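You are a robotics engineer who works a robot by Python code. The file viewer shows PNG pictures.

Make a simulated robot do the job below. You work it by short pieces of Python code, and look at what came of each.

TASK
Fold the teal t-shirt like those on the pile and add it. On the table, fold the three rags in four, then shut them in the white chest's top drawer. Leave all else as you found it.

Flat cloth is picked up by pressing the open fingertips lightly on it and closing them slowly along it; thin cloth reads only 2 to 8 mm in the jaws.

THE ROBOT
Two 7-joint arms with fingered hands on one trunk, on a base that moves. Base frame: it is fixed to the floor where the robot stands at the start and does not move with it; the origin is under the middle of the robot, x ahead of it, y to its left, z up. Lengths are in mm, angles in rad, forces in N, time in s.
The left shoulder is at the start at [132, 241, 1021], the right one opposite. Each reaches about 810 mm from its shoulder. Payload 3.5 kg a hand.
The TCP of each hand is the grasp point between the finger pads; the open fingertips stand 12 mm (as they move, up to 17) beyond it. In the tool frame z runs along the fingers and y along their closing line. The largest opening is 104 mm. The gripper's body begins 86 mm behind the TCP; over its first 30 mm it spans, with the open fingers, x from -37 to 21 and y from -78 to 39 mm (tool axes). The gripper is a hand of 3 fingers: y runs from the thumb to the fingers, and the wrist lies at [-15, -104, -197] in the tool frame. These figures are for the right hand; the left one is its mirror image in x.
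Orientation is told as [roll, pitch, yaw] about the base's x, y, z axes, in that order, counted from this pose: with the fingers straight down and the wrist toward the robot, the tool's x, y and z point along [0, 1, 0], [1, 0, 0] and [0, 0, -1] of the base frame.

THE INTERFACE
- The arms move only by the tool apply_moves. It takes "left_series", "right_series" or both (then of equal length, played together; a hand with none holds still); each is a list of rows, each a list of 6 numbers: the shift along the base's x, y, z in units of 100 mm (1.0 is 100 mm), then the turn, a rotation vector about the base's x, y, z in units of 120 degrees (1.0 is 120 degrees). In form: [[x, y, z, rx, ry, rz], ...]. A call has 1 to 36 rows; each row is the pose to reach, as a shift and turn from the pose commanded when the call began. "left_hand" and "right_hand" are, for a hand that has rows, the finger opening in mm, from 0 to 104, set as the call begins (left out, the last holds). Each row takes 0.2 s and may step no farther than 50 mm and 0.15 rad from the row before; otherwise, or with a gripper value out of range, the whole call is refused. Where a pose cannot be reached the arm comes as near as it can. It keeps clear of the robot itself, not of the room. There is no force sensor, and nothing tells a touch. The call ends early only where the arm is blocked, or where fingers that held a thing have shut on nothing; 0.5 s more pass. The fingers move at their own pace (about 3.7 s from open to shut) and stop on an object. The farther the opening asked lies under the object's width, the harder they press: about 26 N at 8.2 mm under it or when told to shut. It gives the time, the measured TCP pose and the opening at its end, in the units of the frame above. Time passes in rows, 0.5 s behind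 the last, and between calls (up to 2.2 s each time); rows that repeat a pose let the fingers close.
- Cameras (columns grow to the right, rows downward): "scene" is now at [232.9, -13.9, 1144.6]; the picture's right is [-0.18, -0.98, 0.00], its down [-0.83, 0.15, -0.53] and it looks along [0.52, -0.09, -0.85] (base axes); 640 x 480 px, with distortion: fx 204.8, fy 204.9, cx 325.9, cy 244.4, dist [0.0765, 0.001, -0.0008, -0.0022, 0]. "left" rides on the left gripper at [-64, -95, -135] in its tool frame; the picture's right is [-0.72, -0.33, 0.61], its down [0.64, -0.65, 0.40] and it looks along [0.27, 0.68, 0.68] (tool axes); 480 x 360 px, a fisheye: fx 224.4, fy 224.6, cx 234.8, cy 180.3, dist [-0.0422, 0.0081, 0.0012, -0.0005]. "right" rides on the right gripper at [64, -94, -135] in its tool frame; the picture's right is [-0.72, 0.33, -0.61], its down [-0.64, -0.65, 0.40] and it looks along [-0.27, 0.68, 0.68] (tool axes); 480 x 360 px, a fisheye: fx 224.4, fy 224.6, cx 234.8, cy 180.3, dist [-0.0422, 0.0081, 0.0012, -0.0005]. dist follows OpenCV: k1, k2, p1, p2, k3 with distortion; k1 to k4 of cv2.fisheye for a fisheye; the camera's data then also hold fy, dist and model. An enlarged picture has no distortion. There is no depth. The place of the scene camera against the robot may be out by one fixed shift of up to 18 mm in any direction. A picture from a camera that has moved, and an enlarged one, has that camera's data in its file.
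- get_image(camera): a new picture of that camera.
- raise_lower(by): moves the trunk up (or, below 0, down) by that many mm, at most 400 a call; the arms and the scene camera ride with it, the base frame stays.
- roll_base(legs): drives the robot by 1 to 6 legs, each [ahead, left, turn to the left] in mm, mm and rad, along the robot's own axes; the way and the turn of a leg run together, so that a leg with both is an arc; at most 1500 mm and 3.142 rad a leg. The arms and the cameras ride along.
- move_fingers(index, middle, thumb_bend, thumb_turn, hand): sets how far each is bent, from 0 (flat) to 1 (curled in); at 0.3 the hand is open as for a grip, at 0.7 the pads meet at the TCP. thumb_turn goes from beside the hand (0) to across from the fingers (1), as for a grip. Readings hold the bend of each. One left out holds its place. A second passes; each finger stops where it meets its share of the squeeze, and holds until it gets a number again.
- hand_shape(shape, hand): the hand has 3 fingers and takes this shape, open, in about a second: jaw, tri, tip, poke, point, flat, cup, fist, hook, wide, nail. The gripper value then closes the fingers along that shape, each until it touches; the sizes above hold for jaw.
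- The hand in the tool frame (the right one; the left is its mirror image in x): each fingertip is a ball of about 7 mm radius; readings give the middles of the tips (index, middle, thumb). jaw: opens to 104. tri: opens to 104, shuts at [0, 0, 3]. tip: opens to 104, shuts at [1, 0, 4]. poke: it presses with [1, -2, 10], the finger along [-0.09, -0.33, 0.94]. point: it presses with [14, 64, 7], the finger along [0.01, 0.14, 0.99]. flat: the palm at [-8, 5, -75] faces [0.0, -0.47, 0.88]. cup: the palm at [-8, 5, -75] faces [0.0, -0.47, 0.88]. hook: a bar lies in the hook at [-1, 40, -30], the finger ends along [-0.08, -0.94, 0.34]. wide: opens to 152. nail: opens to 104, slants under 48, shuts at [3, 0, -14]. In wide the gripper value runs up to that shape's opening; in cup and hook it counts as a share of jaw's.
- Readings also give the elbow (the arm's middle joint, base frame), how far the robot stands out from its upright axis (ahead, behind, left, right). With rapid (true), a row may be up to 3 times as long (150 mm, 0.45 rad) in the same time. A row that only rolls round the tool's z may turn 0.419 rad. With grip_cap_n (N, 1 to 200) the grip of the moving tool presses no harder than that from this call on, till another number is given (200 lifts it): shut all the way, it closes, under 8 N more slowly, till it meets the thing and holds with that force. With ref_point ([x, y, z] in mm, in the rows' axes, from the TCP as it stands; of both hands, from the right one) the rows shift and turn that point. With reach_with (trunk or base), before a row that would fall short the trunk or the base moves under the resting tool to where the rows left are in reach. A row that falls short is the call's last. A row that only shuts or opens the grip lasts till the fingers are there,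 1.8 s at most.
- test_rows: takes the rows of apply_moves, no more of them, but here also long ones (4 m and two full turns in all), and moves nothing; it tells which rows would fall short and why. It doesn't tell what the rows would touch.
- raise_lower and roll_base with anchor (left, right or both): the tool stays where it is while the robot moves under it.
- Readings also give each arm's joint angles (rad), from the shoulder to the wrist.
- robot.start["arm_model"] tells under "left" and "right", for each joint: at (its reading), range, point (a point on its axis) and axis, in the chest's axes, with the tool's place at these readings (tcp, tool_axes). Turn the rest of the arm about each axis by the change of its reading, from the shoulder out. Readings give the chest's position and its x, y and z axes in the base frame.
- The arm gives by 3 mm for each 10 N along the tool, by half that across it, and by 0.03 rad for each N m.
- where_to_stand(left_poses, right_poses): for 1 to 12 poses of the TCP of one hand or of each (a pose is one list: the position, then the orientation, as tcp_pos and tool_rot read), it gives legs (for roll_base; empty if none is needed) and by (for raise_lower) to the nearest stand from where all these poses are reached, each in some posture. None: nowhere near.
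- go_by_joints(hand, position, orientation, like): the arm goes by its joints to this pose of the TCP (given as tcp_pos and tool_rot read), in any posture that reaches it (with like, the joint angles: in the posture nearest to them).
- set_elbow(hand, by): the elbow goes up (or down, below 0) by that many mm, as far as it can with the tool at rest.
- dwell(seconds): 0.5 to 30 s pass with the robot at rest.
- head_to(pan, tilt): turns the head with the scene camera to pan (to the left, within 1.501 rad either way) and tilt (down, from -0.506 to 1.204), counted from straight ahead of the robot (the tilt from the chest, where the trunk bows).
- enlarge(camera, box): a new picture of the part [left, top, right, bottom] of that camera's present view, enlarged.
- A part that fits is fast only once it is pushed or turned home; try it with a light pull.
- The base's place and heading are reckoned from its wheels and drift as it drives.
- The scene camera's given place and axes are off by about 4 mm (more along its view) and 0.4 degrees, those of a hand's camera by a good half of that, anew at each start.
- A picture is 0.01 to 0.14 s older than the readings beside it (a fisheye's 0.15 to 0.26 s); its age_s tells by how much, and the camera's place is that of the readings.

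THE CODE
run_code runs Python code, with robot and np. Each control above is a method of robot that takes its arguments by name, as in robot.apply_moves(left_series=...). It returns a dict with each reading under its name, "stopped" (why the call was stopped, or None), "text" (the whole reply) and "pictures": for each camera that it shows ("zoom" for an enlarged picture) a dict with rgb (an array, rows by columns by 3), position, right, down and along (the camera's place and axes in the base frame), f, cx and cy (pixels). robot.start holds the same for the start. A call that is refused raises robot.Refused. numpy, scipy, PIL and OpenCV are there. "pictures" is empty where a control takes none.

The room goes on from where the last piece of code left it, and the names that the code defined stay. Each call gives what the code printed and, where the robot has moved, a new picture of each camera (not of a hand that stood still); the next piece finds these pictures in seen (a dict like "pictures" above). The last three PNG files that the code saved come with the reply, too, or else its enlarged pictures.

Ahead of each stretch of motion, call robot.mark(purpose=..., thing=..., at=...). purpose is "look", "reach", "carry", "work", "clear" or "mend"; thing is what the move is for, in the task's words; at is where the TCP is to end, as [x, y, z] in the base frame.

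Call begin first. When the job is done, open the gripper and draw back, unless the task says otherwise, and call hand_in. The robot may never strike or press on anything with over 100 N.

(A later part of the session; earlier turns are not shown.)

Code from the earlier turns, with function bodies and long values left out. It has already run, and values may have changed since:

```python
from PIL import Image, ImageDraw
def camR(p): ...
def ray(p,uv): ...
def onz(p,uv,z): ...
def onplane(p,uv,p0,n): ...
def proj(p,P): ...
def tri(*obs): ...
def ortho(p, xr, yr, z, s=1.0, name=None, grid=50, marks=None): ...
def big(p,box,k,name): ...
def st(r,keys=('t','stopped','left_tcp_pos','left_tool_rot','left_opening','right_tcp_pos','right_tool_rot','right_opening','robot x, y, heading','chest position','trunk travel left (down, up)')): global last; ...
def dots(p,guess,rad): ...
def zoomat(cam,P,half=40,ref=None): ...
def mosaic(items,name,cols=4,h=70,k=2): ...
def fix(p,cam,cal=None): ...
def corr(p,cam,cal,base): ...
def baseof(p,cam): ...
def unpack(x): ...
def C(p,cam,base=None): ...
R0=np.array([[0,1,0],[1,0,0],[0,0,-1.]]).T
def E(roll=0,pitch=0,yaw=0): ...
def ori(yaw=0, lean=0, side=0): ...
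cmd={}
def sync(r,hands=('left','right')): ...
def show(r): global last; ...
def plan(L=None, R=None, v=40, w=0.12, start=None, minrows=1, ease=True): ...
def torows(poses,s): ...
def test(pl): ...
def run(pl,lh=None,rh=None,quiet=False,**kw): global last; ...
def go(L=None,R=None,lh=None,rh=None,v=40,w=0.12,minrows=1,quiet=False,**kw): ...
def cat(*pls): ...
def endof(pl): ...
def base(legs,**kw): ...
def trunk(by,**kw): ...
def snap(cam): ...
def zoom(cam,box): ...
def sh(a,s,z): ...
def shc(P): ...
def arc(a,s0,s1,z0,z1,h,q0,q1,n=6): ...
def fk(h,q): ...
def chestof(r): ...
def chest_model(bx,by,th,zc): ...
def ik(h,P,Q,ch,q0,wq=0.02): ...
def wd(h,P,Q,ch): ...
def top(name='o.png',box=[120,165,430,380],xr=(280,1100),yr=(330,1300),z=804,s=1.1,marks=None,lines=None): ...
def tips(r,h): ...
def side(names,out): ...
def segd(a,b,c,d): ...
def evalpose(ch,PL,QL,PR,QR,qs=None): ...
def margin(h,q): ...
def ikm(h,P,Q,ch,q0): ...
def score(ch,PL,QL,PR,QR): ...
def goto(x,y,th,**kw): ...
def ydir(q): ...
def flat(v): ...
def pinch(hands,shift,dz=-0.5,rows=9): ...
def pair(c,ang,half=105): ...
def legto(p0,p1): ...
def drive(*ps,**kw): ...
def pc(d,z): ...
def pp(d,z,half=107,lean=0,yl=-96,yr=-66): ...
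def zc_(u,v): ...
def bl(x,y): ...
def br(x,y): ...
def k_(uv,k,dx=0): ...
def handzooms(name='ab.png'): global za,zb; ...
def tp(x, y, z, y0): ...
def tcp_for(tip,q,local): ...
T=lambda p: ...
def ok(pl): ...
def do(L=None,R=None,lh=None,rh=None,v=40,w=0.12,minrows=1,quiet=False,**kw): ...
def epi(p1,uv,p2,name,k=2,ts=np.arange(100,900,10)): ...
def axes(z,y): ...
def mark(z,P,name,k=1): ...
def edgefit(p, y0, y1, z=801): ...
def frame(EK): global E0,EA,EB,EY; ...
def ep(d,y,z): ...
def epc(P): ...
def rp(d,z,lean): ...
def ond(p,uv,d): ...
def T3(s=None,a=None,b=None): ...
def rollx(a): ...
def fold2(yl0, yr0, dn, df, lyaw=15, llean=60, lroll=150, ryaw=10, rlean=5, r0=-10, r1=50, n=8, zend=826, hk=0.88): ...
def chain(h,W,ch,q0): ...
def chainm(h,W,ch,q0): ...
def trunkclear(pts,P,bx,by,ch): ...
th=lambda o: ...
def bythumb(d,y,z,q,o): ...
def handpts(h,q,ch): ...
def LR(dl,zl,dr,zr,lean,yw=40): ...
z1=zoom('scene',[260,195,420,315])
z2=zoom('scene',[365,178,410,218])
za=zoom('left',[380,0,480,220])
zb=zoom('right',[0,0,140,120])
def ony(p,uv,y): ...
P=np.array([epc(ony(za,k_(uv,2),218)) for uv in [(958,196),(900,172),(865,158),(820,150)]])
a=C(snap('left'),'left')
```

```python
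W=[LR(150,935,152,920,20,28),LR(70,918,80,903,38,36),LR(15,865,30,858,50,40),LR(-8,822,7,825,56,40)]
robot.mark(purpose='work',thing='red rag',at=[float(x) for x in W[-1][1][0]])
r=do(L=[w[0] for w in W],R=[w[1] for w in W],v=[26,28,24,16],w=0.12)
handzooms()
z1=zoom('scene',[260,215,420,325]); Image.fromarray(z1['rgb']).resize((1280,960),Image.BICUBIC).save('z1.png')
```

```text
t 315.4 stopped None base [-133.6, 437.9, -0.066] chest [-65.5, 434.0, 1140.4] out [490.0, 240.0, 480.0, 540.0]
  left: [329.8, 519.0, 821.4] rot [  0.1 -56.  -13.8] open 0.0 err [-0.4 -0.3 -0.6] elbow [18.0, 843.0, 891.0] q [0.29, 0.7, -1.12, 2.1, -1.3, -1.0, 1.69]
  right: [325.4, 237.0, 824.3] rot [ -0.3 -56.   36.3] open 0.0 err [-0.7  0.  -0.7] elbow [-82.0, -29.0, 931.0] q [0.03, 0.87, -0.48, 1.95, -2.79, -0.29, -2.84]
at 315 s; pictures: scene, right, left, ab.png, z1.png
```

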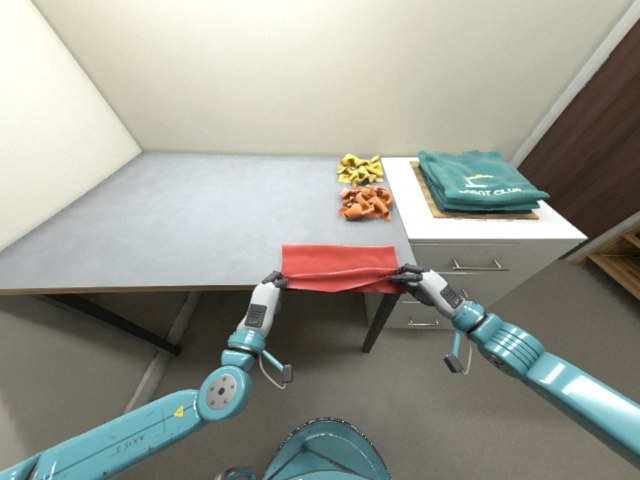

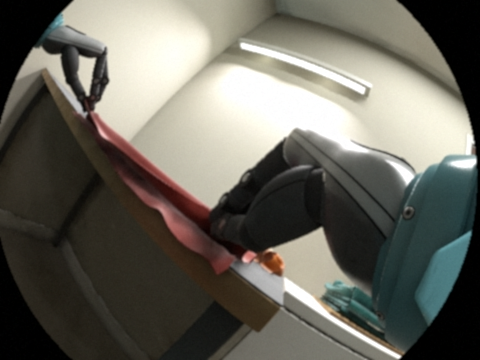

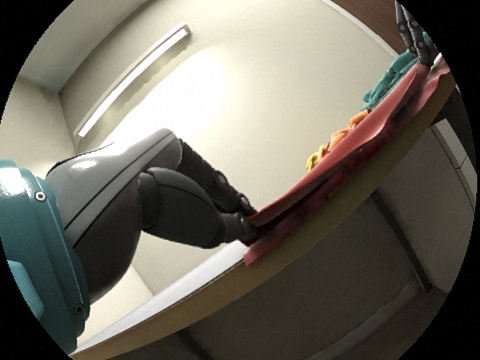

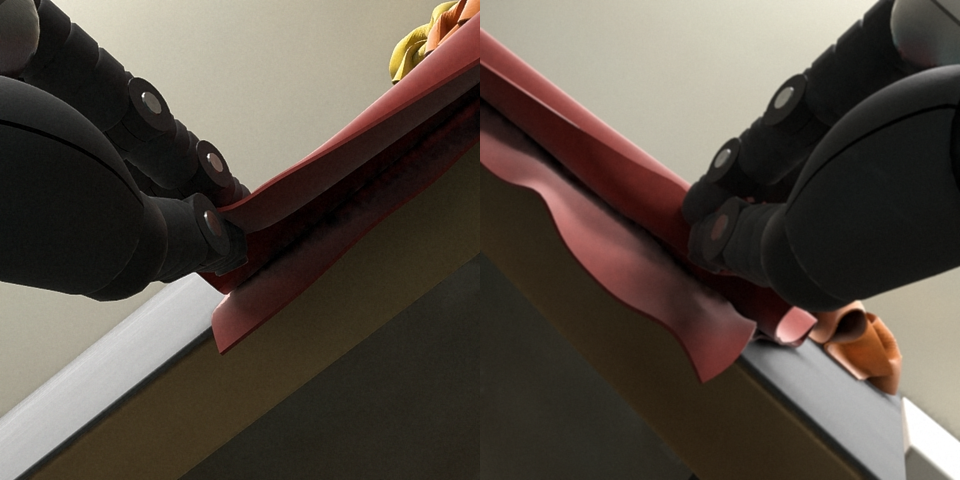

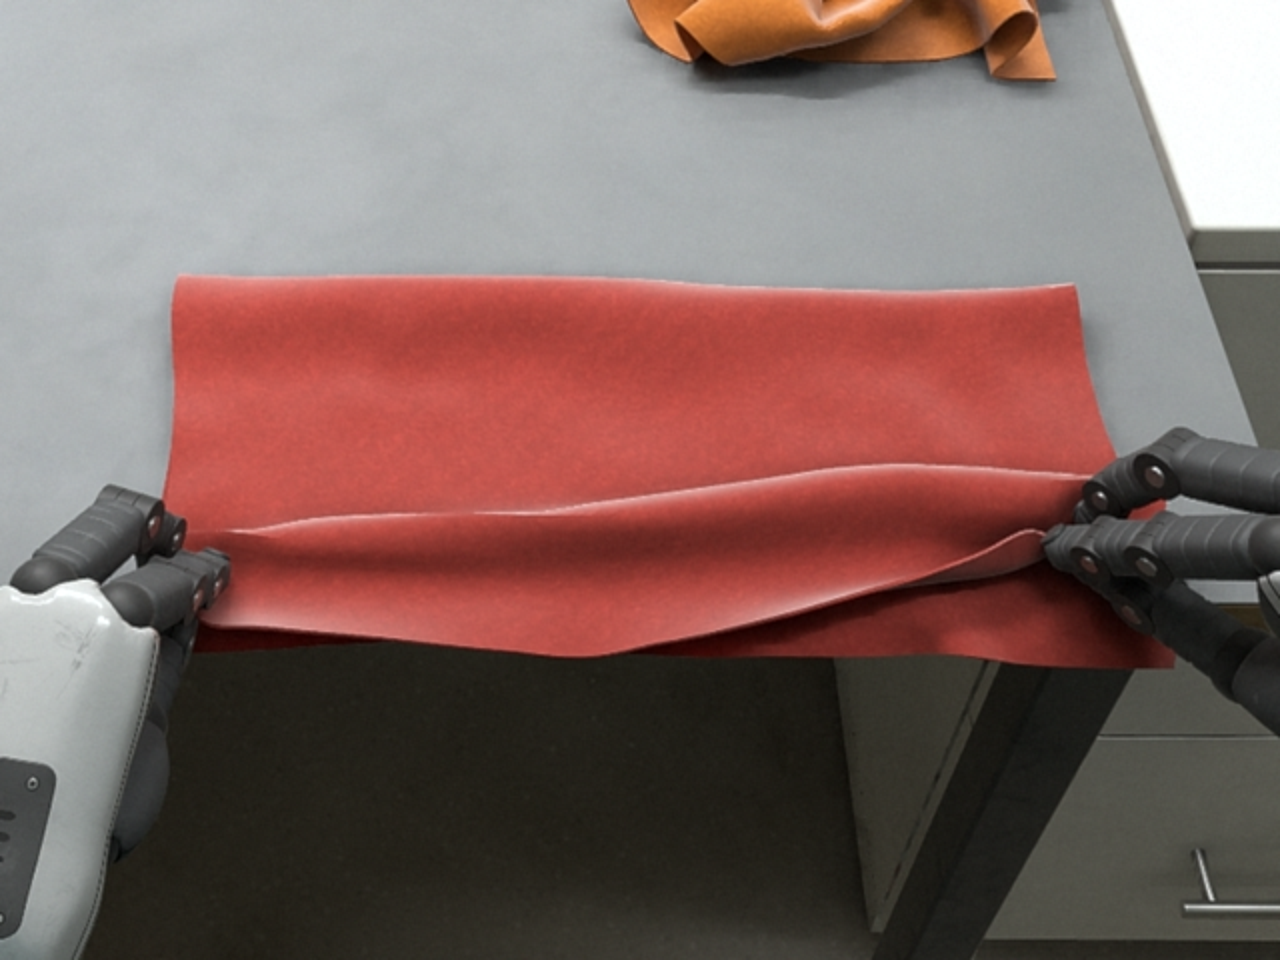

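```python
pL,qL=cmd['left']; pR,qR=cmd['right']
robot.mark(purpose='work',thing='red rag',at=[float(x) for x in ep(-6,235,820)])
r=do(L=[(ep(-10,521,820),qL)],R=[(ep(-6,235,820),qR)],v=8,quiet=True)
pL,qL=cmd['left']; pR,qR=cmd['right']
zt=qR.as_matrix()@R0@np.array([0,0,1.])
L=[(pL+3*ydir(qL),qL),(ep(-24,520,823),qL),(ep(-55,514,815),ori(EY,60)),(ep(-62,508,806),ori(EY+10,63)),(ep(-62,505,800),ori(EY+20,66))]
R=[(pR+3*ydir(qR),qR),(pR-16*zt,qR),(ep(-45,215,860),ori(EY+40,44)),(ep(5,300,905),ori(EY+32,22)),(ep(85,420,905),ori(EY+12,8))]
robot.mark(purpose='reach',thing='red rag',at=[float(x) for x in R[-1][0]])
r=do(L=L,R=R,lh=36,rh=42,v=[1.2,9,22,36,40],w=0.13)
z1=zoom('scene',[260,215,420,325]); Image.fromarray(z1['rgb']).resize((1280,960),Image.BICUBIC).save('z1.png')
handzooms()
```

```text
t 319.7 stopped None base [-133.6, 437.9, -0.066] chest [-65.5, 433.9, 1139.8] out [610.0, 240.0, 350.0, 340.0]
  left: [274.6, 507.6, 799.8] rot [ -0.1 -66.   16.1] open 36.8 err [-0.7 -0.4 -0.2] elbow [-38.0, 719.0, 837.0] q [0.11, 0.24, -1.15, 1.74, -1.78, -1.52, 1.67]
  right: [415.1, 413.5, 904.3] rot [ 0.  -8.1  8.1] open 42.2 err [-1.1  0.2 -0.7] elbow [194.0, 137.0, 982.0] q [1.18, 0.22, -1.09, 1.83, -2.79, 1.6, -2.15]
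at 320 s; pictures: scene, right, left, z1.png, ab.png
```

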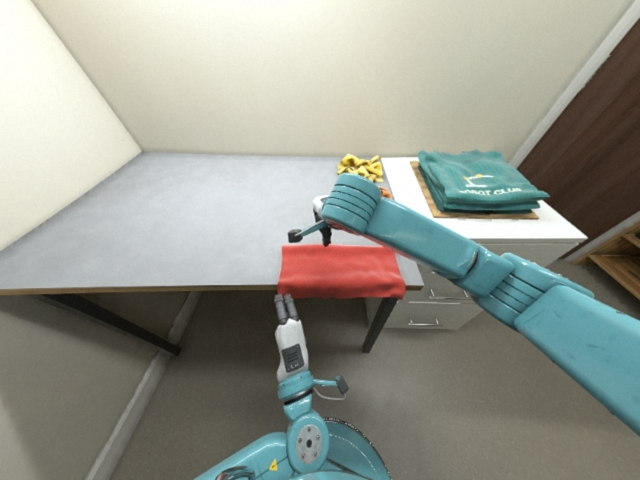

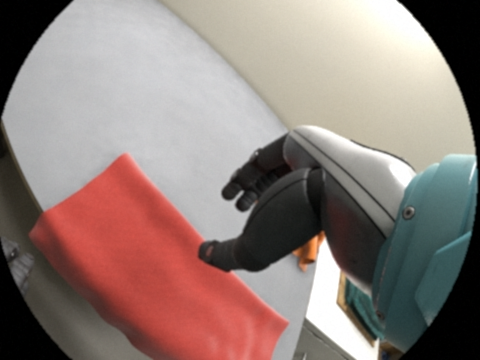

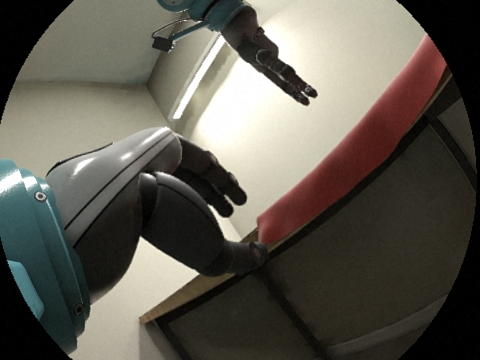

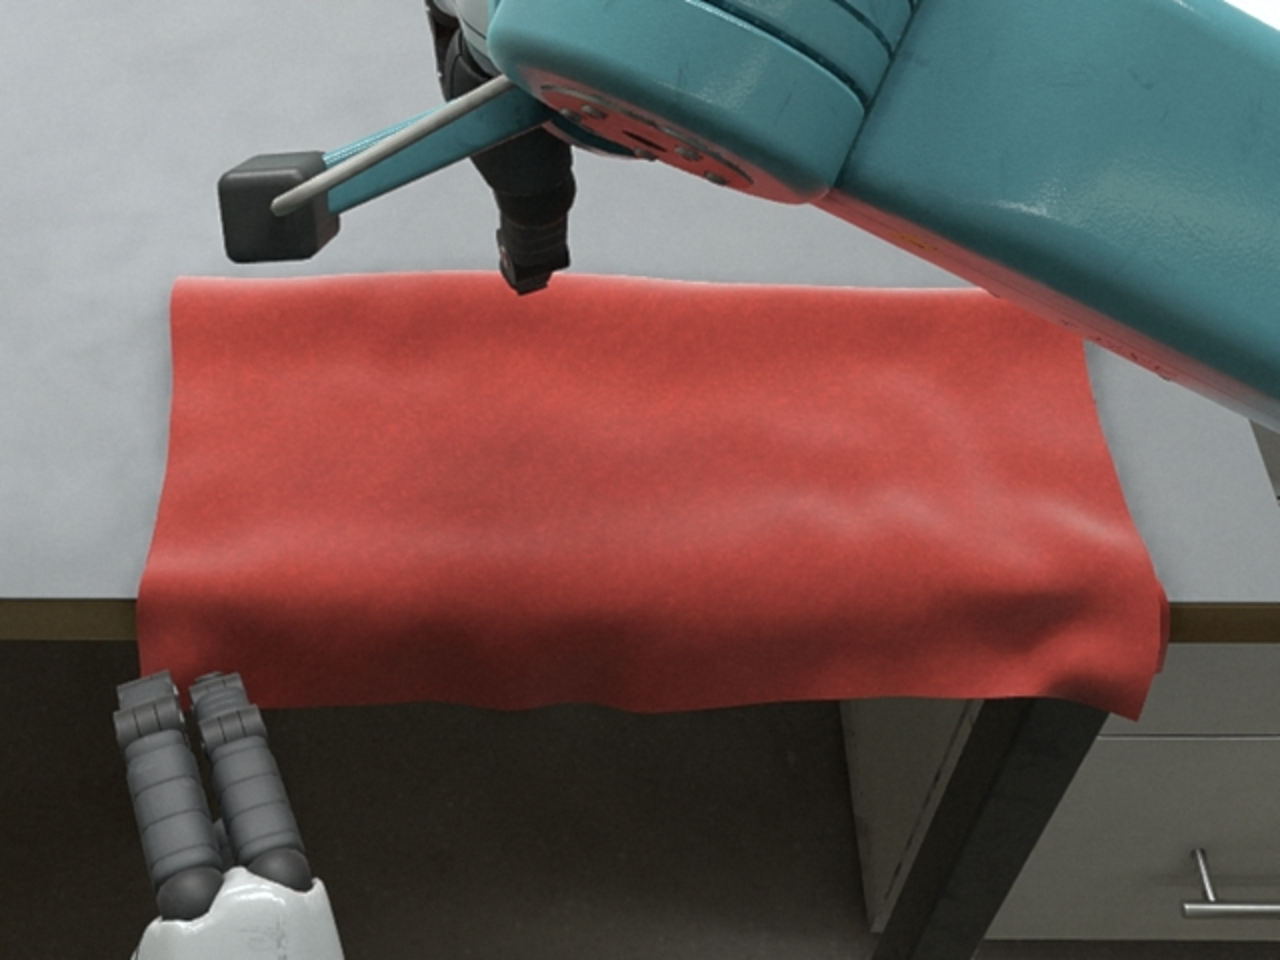

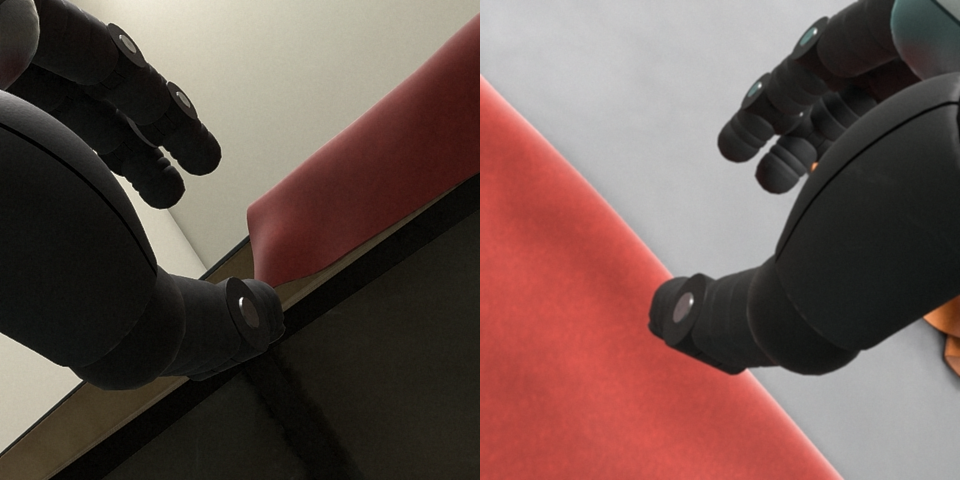

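```python
za=zoom('left',[235,170,335,270]); Image.fromarray(za['rgb']).resize((960,960),Image.BICUBIC).save('a.png')
zb=zoom('right',[15,140,155,260]); Image.fromarray(zb['rgb']).resize((960,960),Image.BICUBIC).save('b.png')
z2=zoom('scene',[265,235,345,295]); Image.fromarray(z2['rgb']).resize((1280,960),Image.BICUBIC).save('z2.png')
```

```text
at 320 s; pictures: a.png, b.png, z2.png
```

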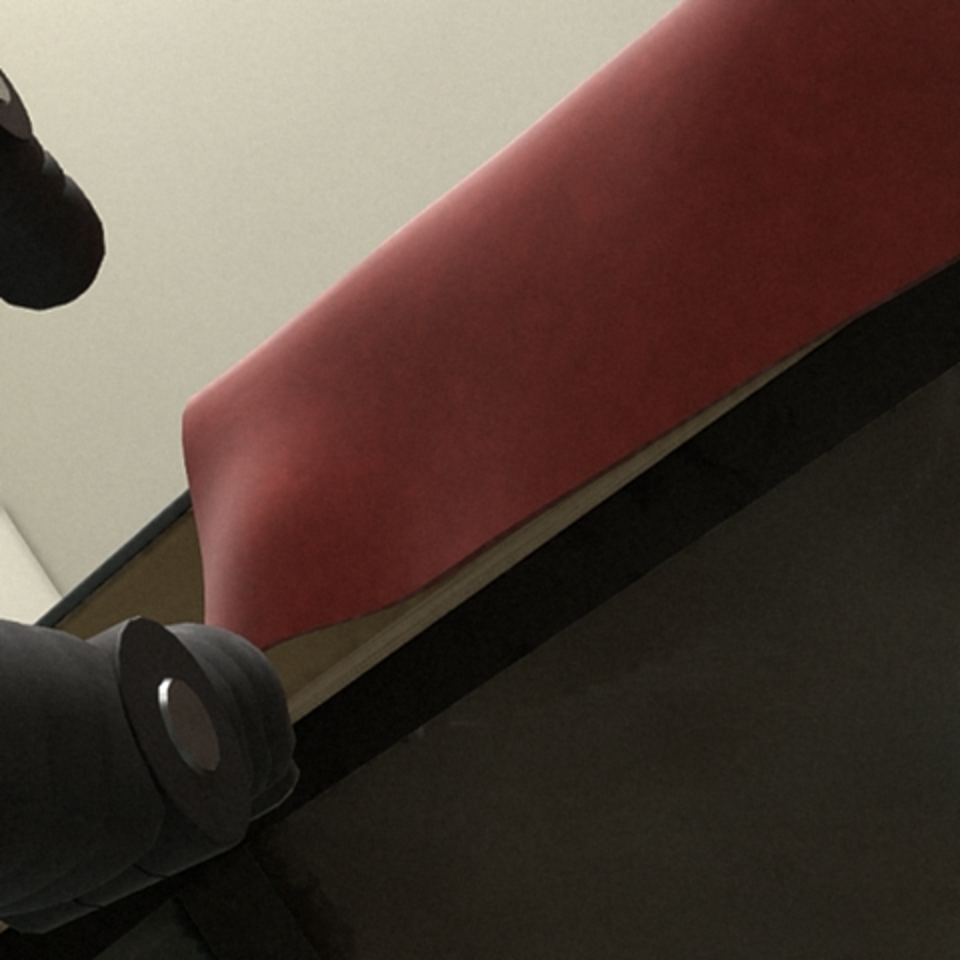

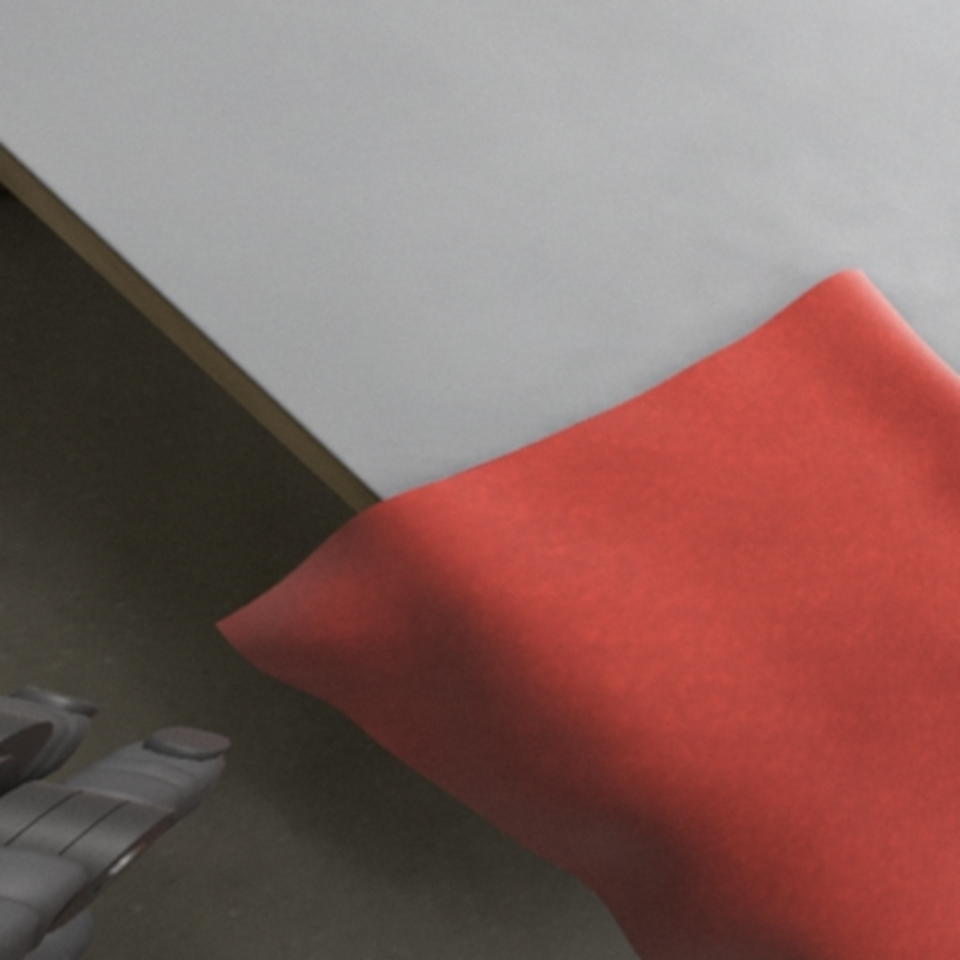

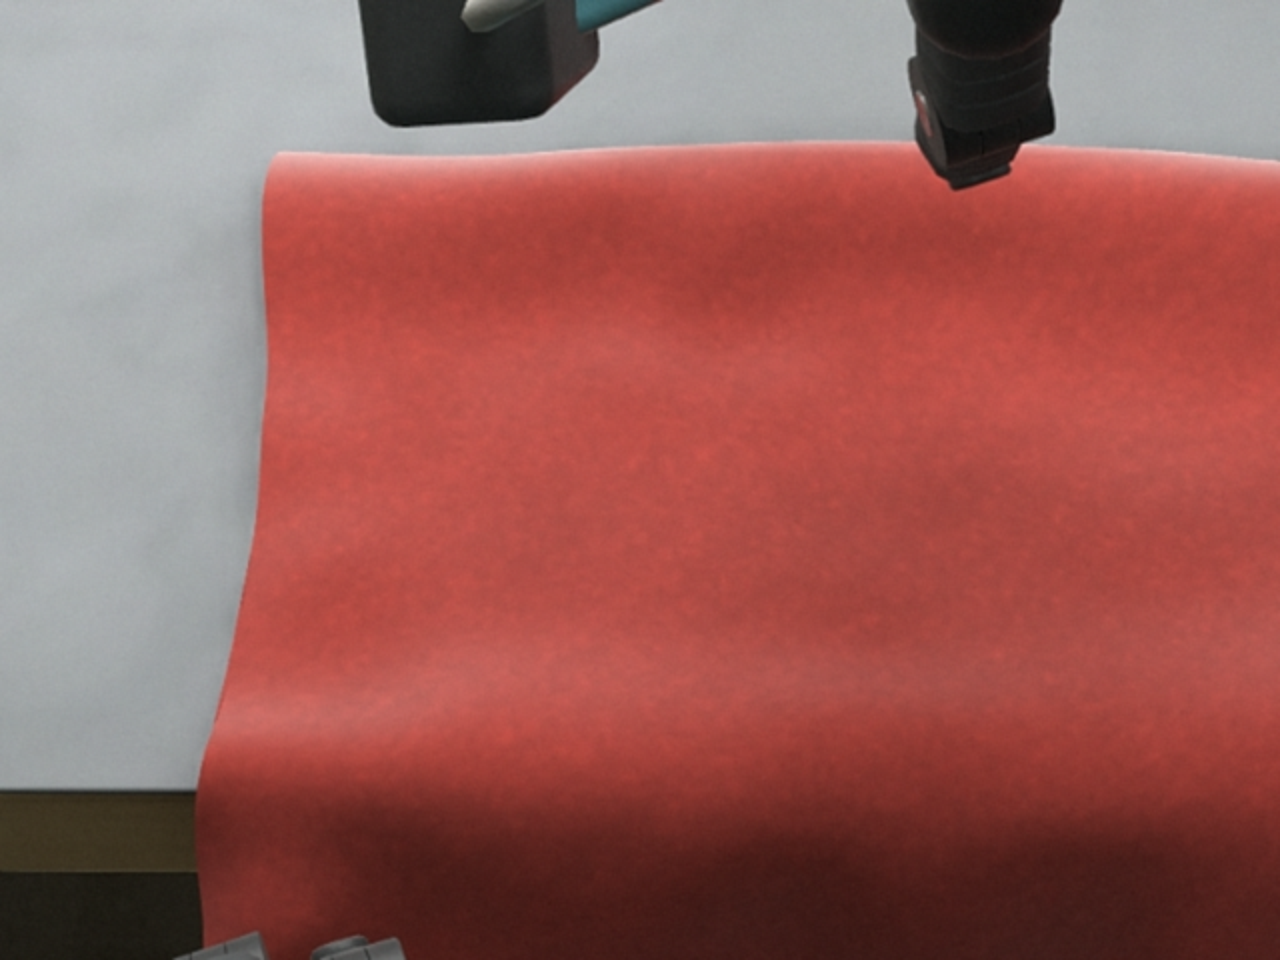

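```python
T3(None,(203,668),(217,625)); T3((277,152),None,(861,271)); T3((265,205),None,(835,274))
print([epc(onz(zb,k_(uv,2),801)).round(1) for uv in [(0,143),(383,500)]],[epc(onz(z2,k_(uv,2),801)).round(1) for uv in [(0,790),(195,790)]], [epc(ond(za,k_(uv,2),0)).round(1) for uv in [(190,491),(55,600)]])
for uv in [(268,350),(255,530),(215,720)]: print(epc(onz(z2,k_(uv,2),806)).round(0))
for uv in [(1082,340),(1110,470),(1160,580),(1138,720)]: print(epc(onz(z1,k_(uv,2),806)).round(0))
print(last['right_fingertips'],last['left_fingertips'])
```

```text
[-28.1 537.3 780. ] [0. 0.]
[140.9 547.9 795.5] [0.4 0.4]
[128.6 549.1 796.5] [1.2 1.2]
[array([ -1.1, 640.2, 801. ]), array([ -1. , 539.4, 801. ])] [array([ -0.7, 571.6, 801. ]), array([ -0.6, 540.1, 801. ])] [array([  0. , 547. , 800.3]), array([ -0. , 578.2, 801.3])]
[ 85. 540. 806.]
[ 47. 537. 806.]
[  9. 538. 806.]
[103. 217. 806.]
[ 47. 219. 806.]
[  4. 213. 806.]
[-44. 232. 806.]
[[5.8, 28.1, 3.9], [-10.8, 27.9, 3.2], [0.0, -28.6, 3.5]] [[-6.0, 24.1, 4.1], [10.7, 24.1, 3.6], [0.1, -26.8, 3.7]]
at 320 s; pictures: none, as the robot has not moved
```

```python
def fold2(pn,pf,yn,yf,lyaw=20,llean=66,lroll=150,ryaw=(0,0),rlean=(-2,5),rr=(-8,85),zend=(828,848),hk=0.86,n=8):
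    L=[];R=[]
    for t in np.linspace(0,1,n+1)[1:]:
        a=np.pi*t; s=(1-np.cos(a))/2
        L.append((ep(pn[0],pn[1]+(yn-pn[1])*s,pn[2]+(zend[0]-pn[2])*t+hk*(pn[1]-yn)/2*np.sin(a)),rollx(lroll*t)*ori(EY+lyaw,llean)))
        R.append((ep(pf[0],pf[1]+(yf-pf[1])*s,pf[2]+(zend[1]-pf[2])*t*t+hk*(pf[1]-yf)/2*np.sin(a)),rollx(rr[0]+(rr[1]-rr[0])*min(1,t*1.15))*ori(EY+np.interp(t,[0,1],ryaw),np.interp(t,[0,1],rlean))))
    return L,R
qL=ori(EY+20,66); qR=rollx(-8)*ori(EY,-2)
gL=[bythumb(-48,508,764,qL,44),bythumb(-12,520,764,qL,44)]; gR=[(ep(117,520,860),qR),(ep(116.5,529,812.5),qR)]
for ry,rl in [((0,0),(-2,5)),((0,-15),(-2,5)),((0,0),(-2,25)),((0,-15),(-2,-10))]:
    L,R=fold2((-9,520,812),(101,529,812),238,243,ryaw=ry,rlean=rl)
    pl=plan(gL+L,gR+R,45,0.14); print(ry,rl); test(pl)
```

```text
(0, 0) (-2, 5)
27 rows: every row is in reach
left fingertips at the last pose, as now bent (base frame): [[324.0, 227.0, 809.0], [318.0, 213.0, 817.0], [304.0, 253.0, 848.0]]
right fingertips at the last pose, as now bent (base frame): [[448.0, 236.0, 853.0], [448.0, 235.0, 836.0], [392.0, 243.0, 847.0]]
(0, -15) (-2, 5)
27 rows: every row is in reach
left fingertips at the last pose, as now bent (base frame): [[324.0, 227.0, 809.0], [318.0, 213.0, 817.0], [304.0, 253.0, 848.0]]
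right fingertips at the last pose, as now bent (base frame): [[449.0, 235.0, 846.0], [444.0, 234.0, 829.0], [393.0, 244.0, 854.0]]
(0, 0) (-2, 25)
27 rows: every row is in reach
left fingertips at the last pose, as now bent (base frame): [[324.0, 227.0, 809.0], [318.0, 213.0, 817.0], [304.0, 253.0, 848.0]]
right fingertips at the last pose, as now bent (base frame): [[447.0, 226.0, 854.0], [446.0, 225.0, 837.0], [396.0, 252.0, 846.0]]
(0, -15) (-2, -10)
27 rows: every row is in reach
left fingertips at the last pose, as now bent (base frame): [[324.0, 227.0, 809.0], [318.0, 213.0, 817.0], [304.0, 253.0, 848.0]]
right fingertips at the last pose, as now bent (base frame): [[448.0, 243.0, 845.0], [444.0, 242.0, 829.0], [392.0, 236.0, 855.0]]
at 320 s; pictures: scene
```

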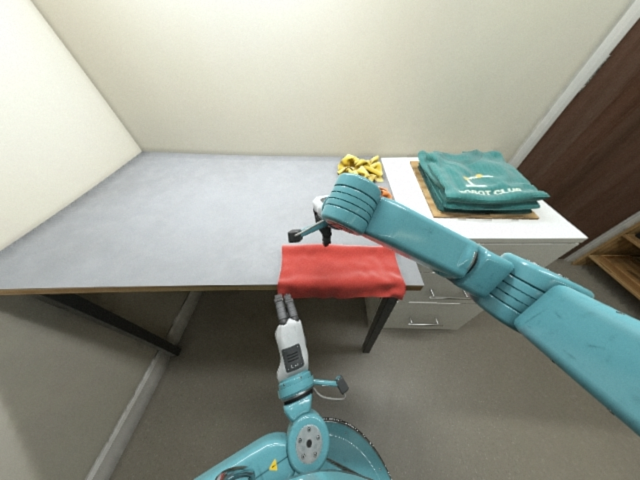

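```python
robot.mark(purpose='reach',thing='red rag',at=[float(x) for x in gR[-1][0]])
r=do(L=gL,R=gR,lh=44,rh=30,v=[32,12],w=0.12)
handzooms()
z1=zoom('scene',[260,215,420,325]); Image.fromarray(z1['rgb']).resize((1280,960),Image.BICUBIC).save('z1.png')
print([epc(t).round(1) for h in ('left','right') for t in tips(r,h)])
```

```text
t 321.8 stopped None base [-133.6, 437.9, -0.066] chest [-65.8, 433.9, 1140.4] out [640.0, 240.0, 360.0, 310.0]
  left: [335.4, 522.0, 791.9] rot [ -0.1 -66.   16.1] open 43.2 err [ 0.1 -0.2 -0.7] elbow [-4.0, 720.0, 838.0] q [0.22, 0.24, -1.07, 1.65, -1.67, -1.44, 1.73]
  right: [455.0, 520.4, 813.8] rot [-7.8  1.7 -3.8] open 29.4 err [-0.1  0.5  1.3] elbow [209.0, 306.0, 1058.0] q [1.47, -0.35, -1.59, 0.8, -2.45, 1.34, -1.9]
[array([ 13. , 522.4, 816.4]), array([  7.8, 538.8, 816.7]), array([-12.1, 519.8, 763.4]), array([137.7, 535.1, 808.6]), array([138.6, 518.5, 810.3]), array([ 93.4, 529.1, 811.1])]
at 322 s; pictures: scene, right, left, ab.png, z1.png
```

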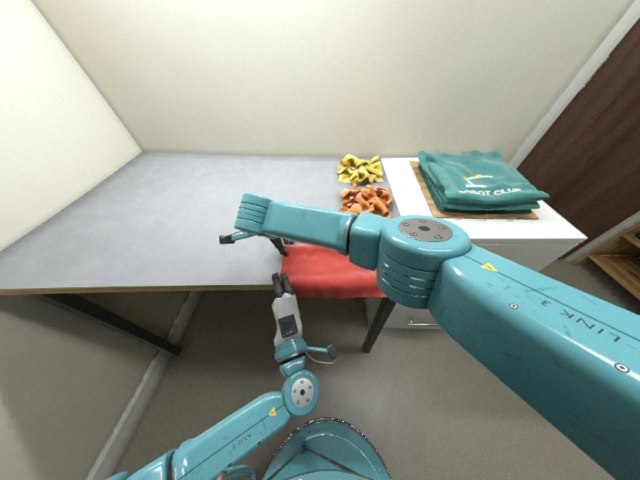

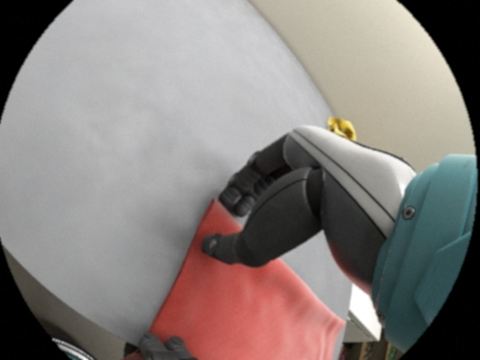

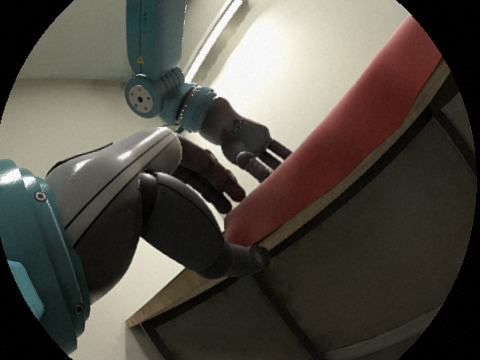

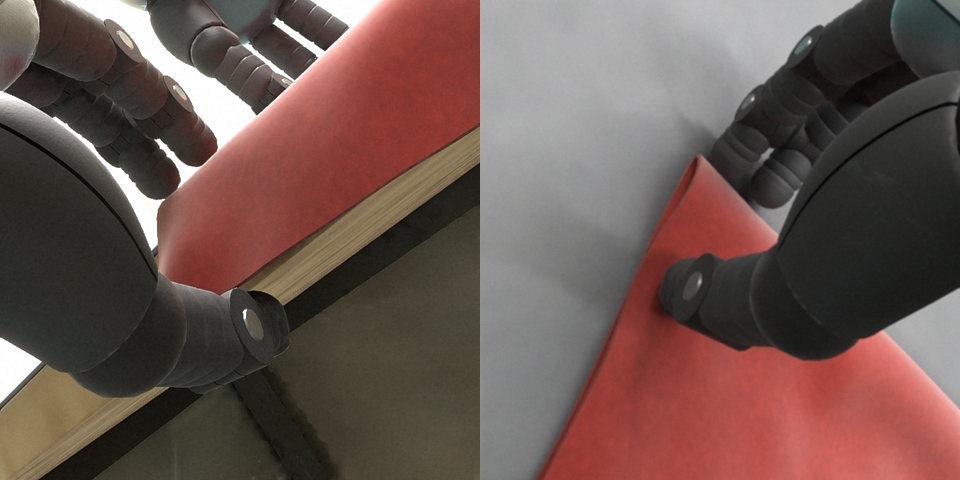

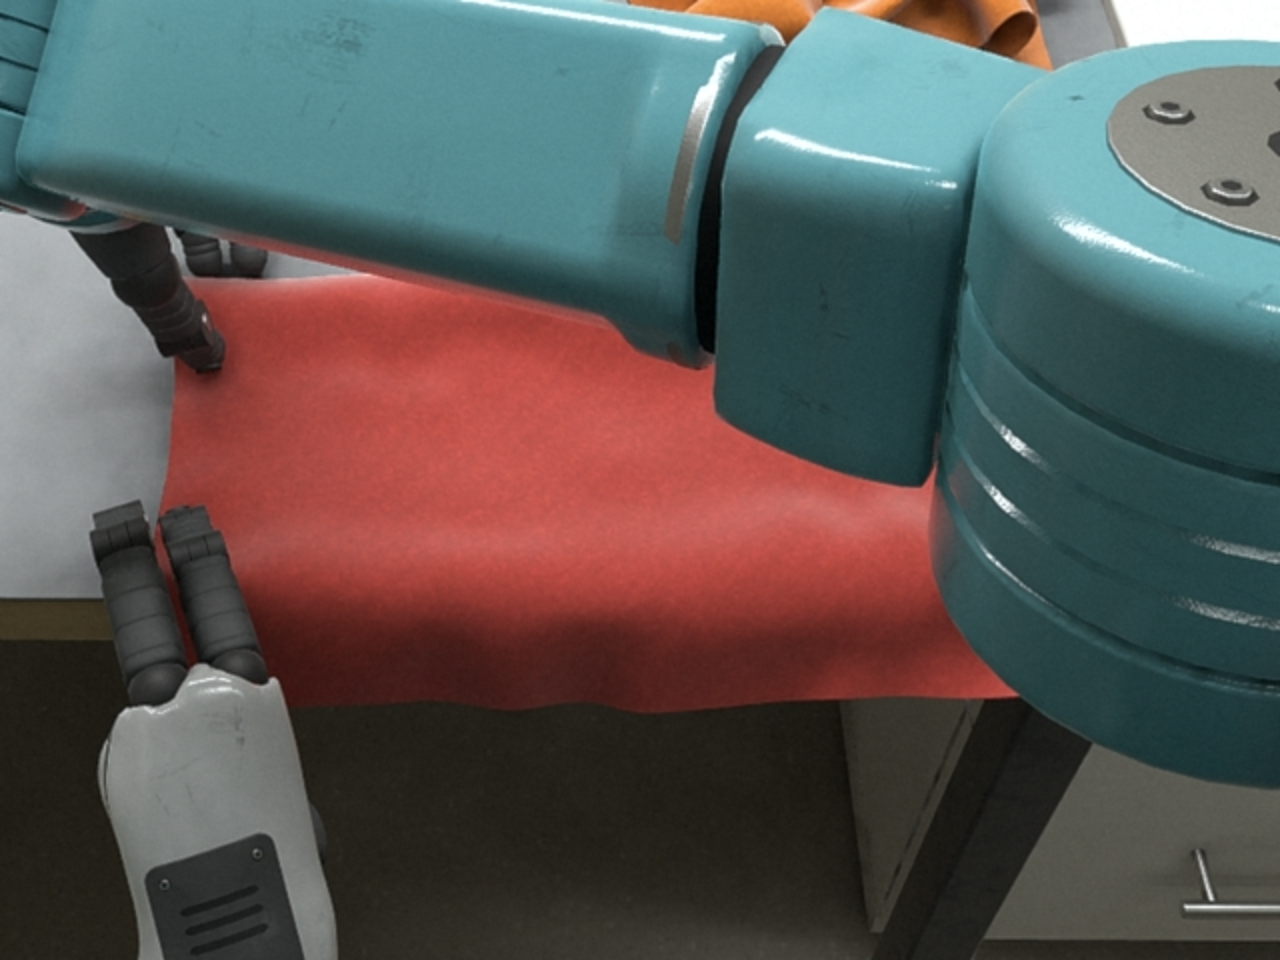

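```python
def sandrows(q,y0,y1,o0,prof,n=10):
    out=[]
    T,D,Z=np.array(prof).T
    for t in np.arange(1,n+1)*0.2:
        o=max(0,o0-28*t)
        out.append(bythumb(np.interp(t,T,D),np.interp(t,[0,1.2],[y0,y1]),np.interp(t,T,Z),q,o))
    return out
pR=cmd['right'][0]
pl={'left':sandrows(qL,520,517,44,[(0,-12,764),(0.7,-17,785),(1.2,-15,797),(1.6,-10,803.5),(2,-9.5,804)],9),
    'right':[(pR-EA*min(15,14*t)+[0,0,-0.3],qR) for t in np.arange(1,10)*0.2]}
ok(pl); r=run(pl,lh=0,rh=0)
handzooms()
print(r['left_fingertips'],r['right_fingertips']); print([epc(t).round(1) for h in ('left','right') for t in tips(r,h)])
z1=zoom('scene',[260,215,340,305]); Image.fromarray(z1['rgb']).resize((1280,960),Image.BICUBIC).save('z1.png')
```

```text
t 324.1 stopped None base [-133.6, 437.9, -0.066] chest [-66.0, 433.8, 1140.3] out [610.0, 240.0, 350.0, 310.0]
  left: [328.5, 516.6, 812.1] rot [ -0.1 -66.   16.1] open 0.0 err [-0.3 -0.  -0.2] elbow [-9.0, 720.0, 838.0] q [0.2, 0.24, -1.07, 1.73, -1.68, -1.43, 1.65]
  right: [440.7, 521.5, 814.3] rot [-7.8  1.7 -3.8] open 0.0 err [0.6 0.6 2.1] elbow [212.0, 297.0, 1056.0] q [1.47, -0.32, -1.6, 0.9, -2.46, 1.39, -1.85]
[[-5.2, 4.4, 3.8], [11.0, 1.6, 3.6], [-0.3, -8.9, 4.0]] [[5.8, 4.9, 5.4], [-10.8, 3.4, 5.9], [0.5, -5.5, 3.4]]
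[array([ -2.8, 514. , 814.6]), array([ -9.6, 528.8, 812.1]), array([ -9.4, 516.9, 802.3]), array([106.8, 534.7, 808. ]), array([105.4, 518.2, 809.8]), array([ 96.5, 529.7, 811. ])]
at 324 s; pictures: scene, right, left, ab.png, z1.png
```

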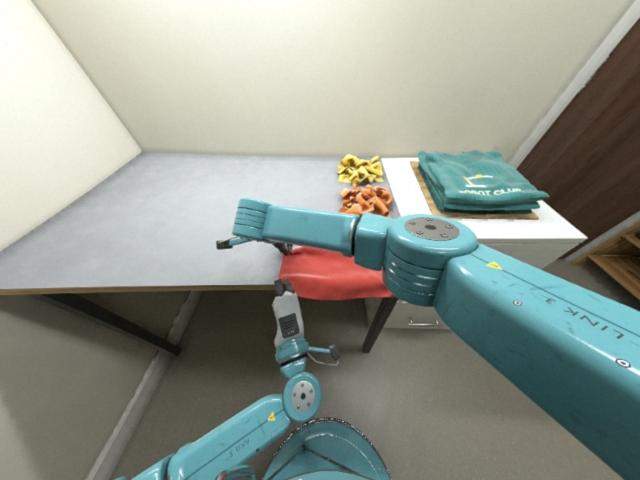

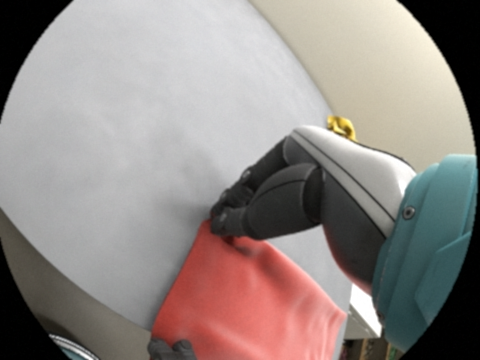

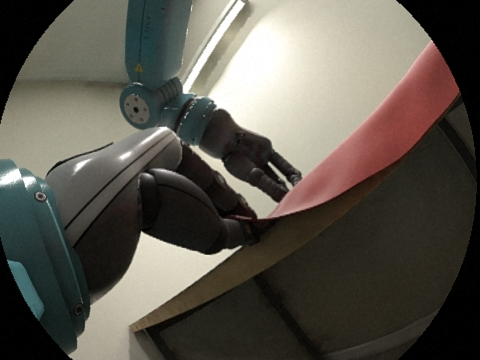

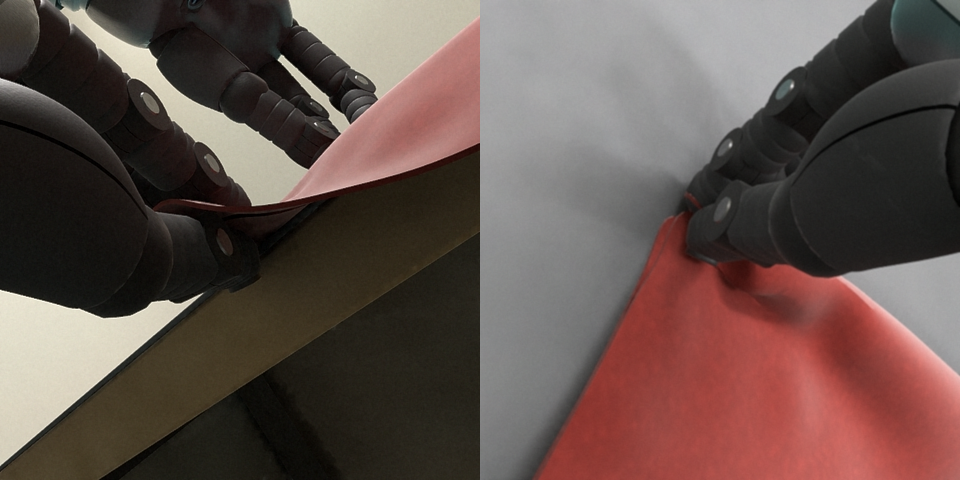

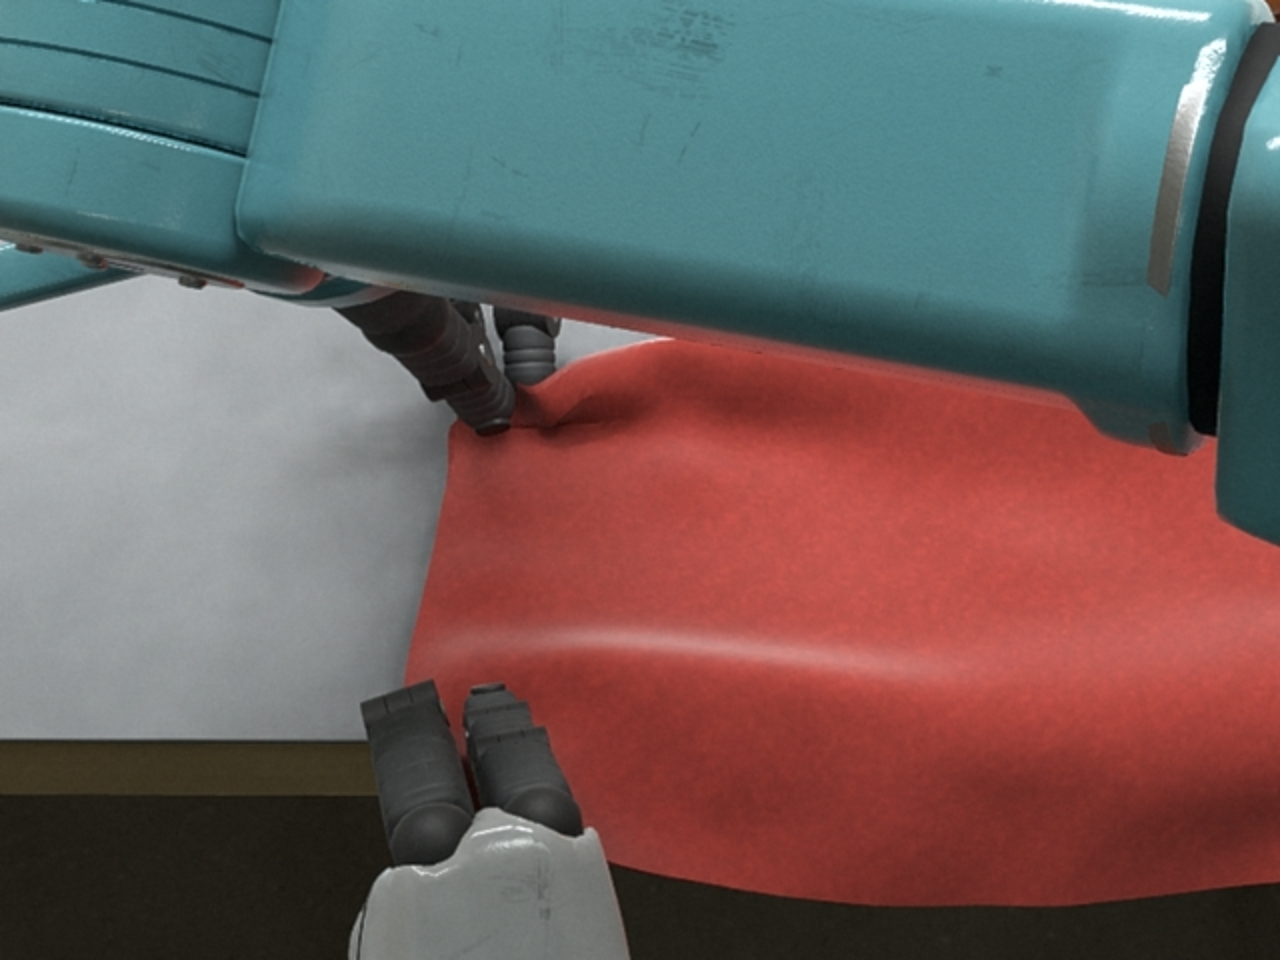

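```python
pn=epc(cmd['left'][0]); pf=epc(cmd['right'][0]); print(pn,pf)
FL,FR=fold2(pn,pf,239,243,n=8)
robot.mark(purpose='work',thing='red rag',at=[float(x) for x in FR[-1][0]])
r=do(L=FL[:4],R=FR[:4],v=24,w=0.13)
z1=zoom('scene',[260,205,420,325]); Image.fromarray(z1['rgb']).resize((1280,960),Image.BICUBIC).save('z1.png')
```

```text
[ -9.3 517.2 812.3] [101.5 529.  812.2]
t 327.3 stopped None base [-133.6, 437.9, -0.066] chest [-65.7, 433.9, 1140.8] out [610.0, 240.0, 300.0, 480.0]
  left: [319.5, 377.2, 939.1] rot [102.4 -21.8 -70. ] open 0.0 err [ 0.2 -0.6 -0.7] elbow [29.0, 659.0, 840.0] q [0.35, 0.05, -1.21, 1.79, -1.72, -1.05, 0.15]
  right: [429.8, 377.8, 943.5] rot [45.7 -1.2 -4.7] open 0.0 err [-0.6 -0.4 -0.6] elbow [154.0, 6.0, 1034.0] q [1.29, 0.7, -1.22, 1.92, -2.35, 0.83, -1.57]
at 327 s; pictures: scene, right, left, z1.png
```

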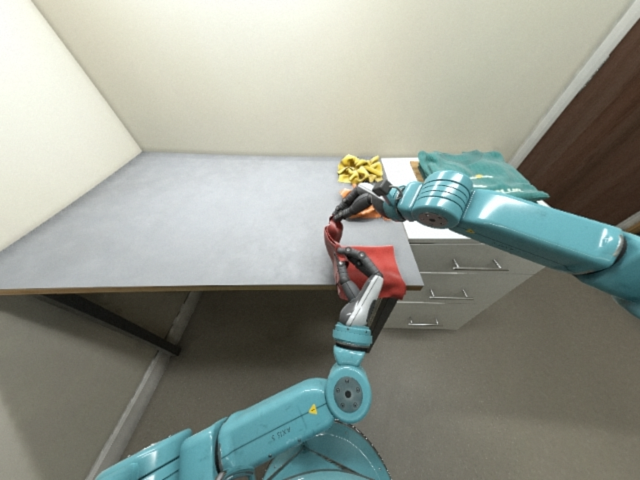

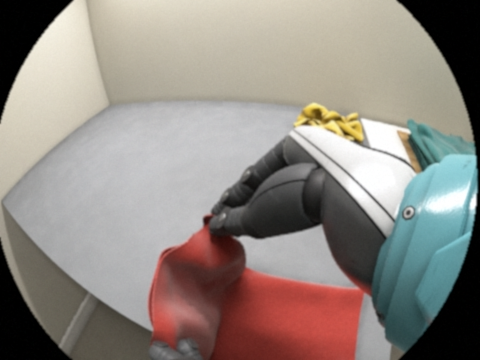

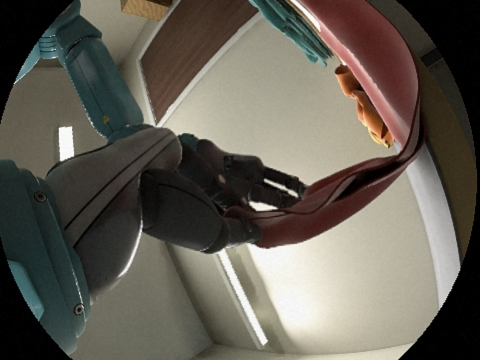

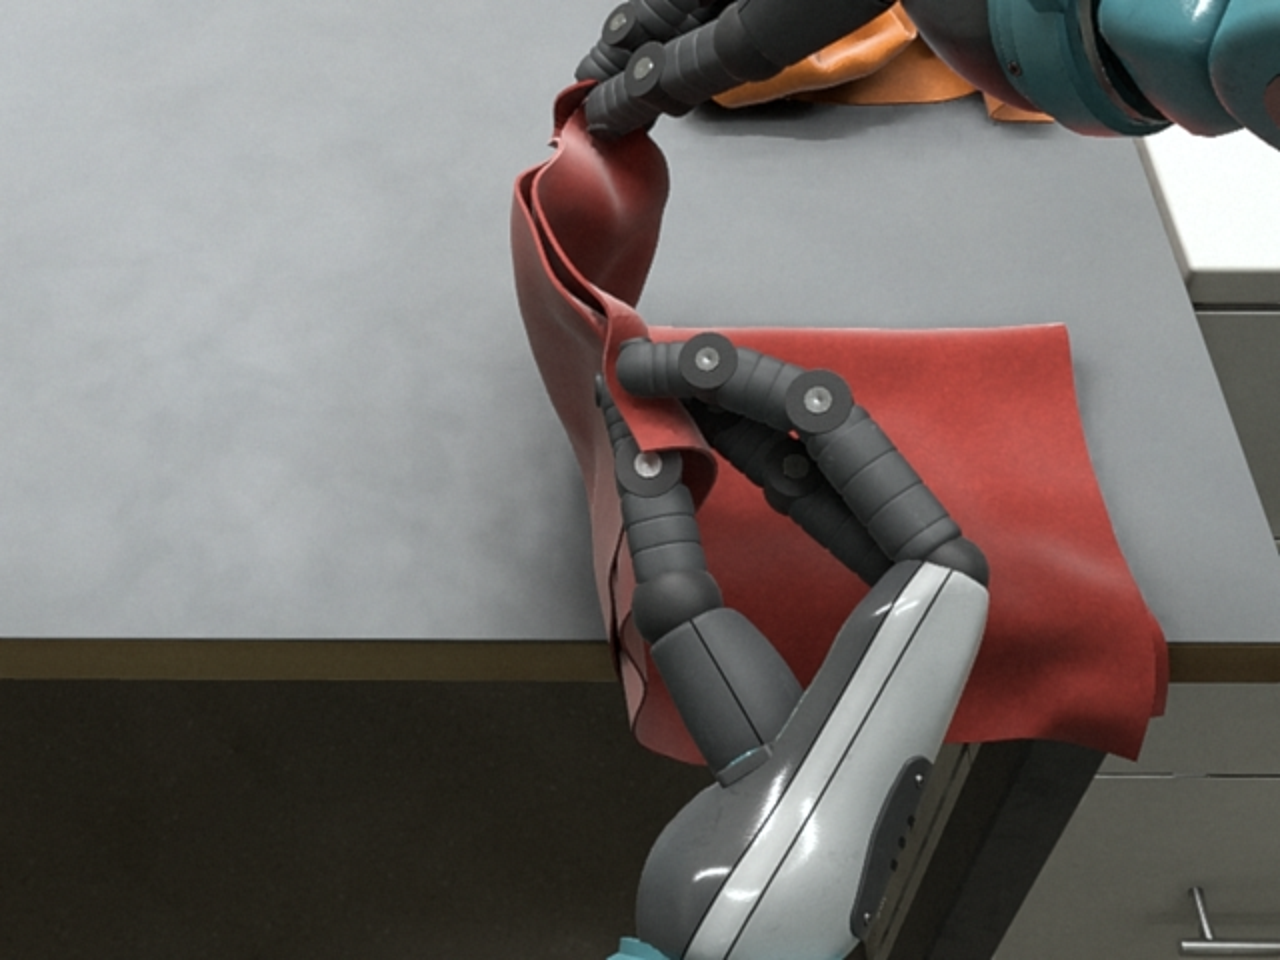

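```python
FR2=[(p+EA*s,q) for (p,q),s in zip(FR[4:],[4,7,8,8])]
r=do(L=FL[4:],R=FR2,v=22,w=0.13)
z1=zoom('scene',[290,220,430,325]); Image.fromarray(z1['rgb']).resize((1280,960),Image.BICUBIC).save('z1.png')
handzooms()
```

```text
t 330.1 stopped None base [-133.6, 437.9, -0.066] chest [-65.6, 433.9, 1140.3] out [610.0, 240.0, 300.0, 530.0]
  left: [309.9, 239.0, 826.8] rot [137.1  46.1 -60.8] open 0.0 err [ 0.  -0.1 -1.2] elbow [86.0, 588.0, 870.0] q [0.61, -0.16, -1.56, 1.26, -1.18, -1.08, -0.95]
  right: [428.0, 234.9, 847.3] rot [85.1 -0.5 -8.6] open 0.0 err [-0.7 -0.1 -0.7] elbow [116.0, -35.0, 1043.0] q [1.36, 0.88, -2.0, 1.41, -2.02, -0.71, -1.44]
at 330 s; pictures: scene, right, left, z1.png, ab.png
```

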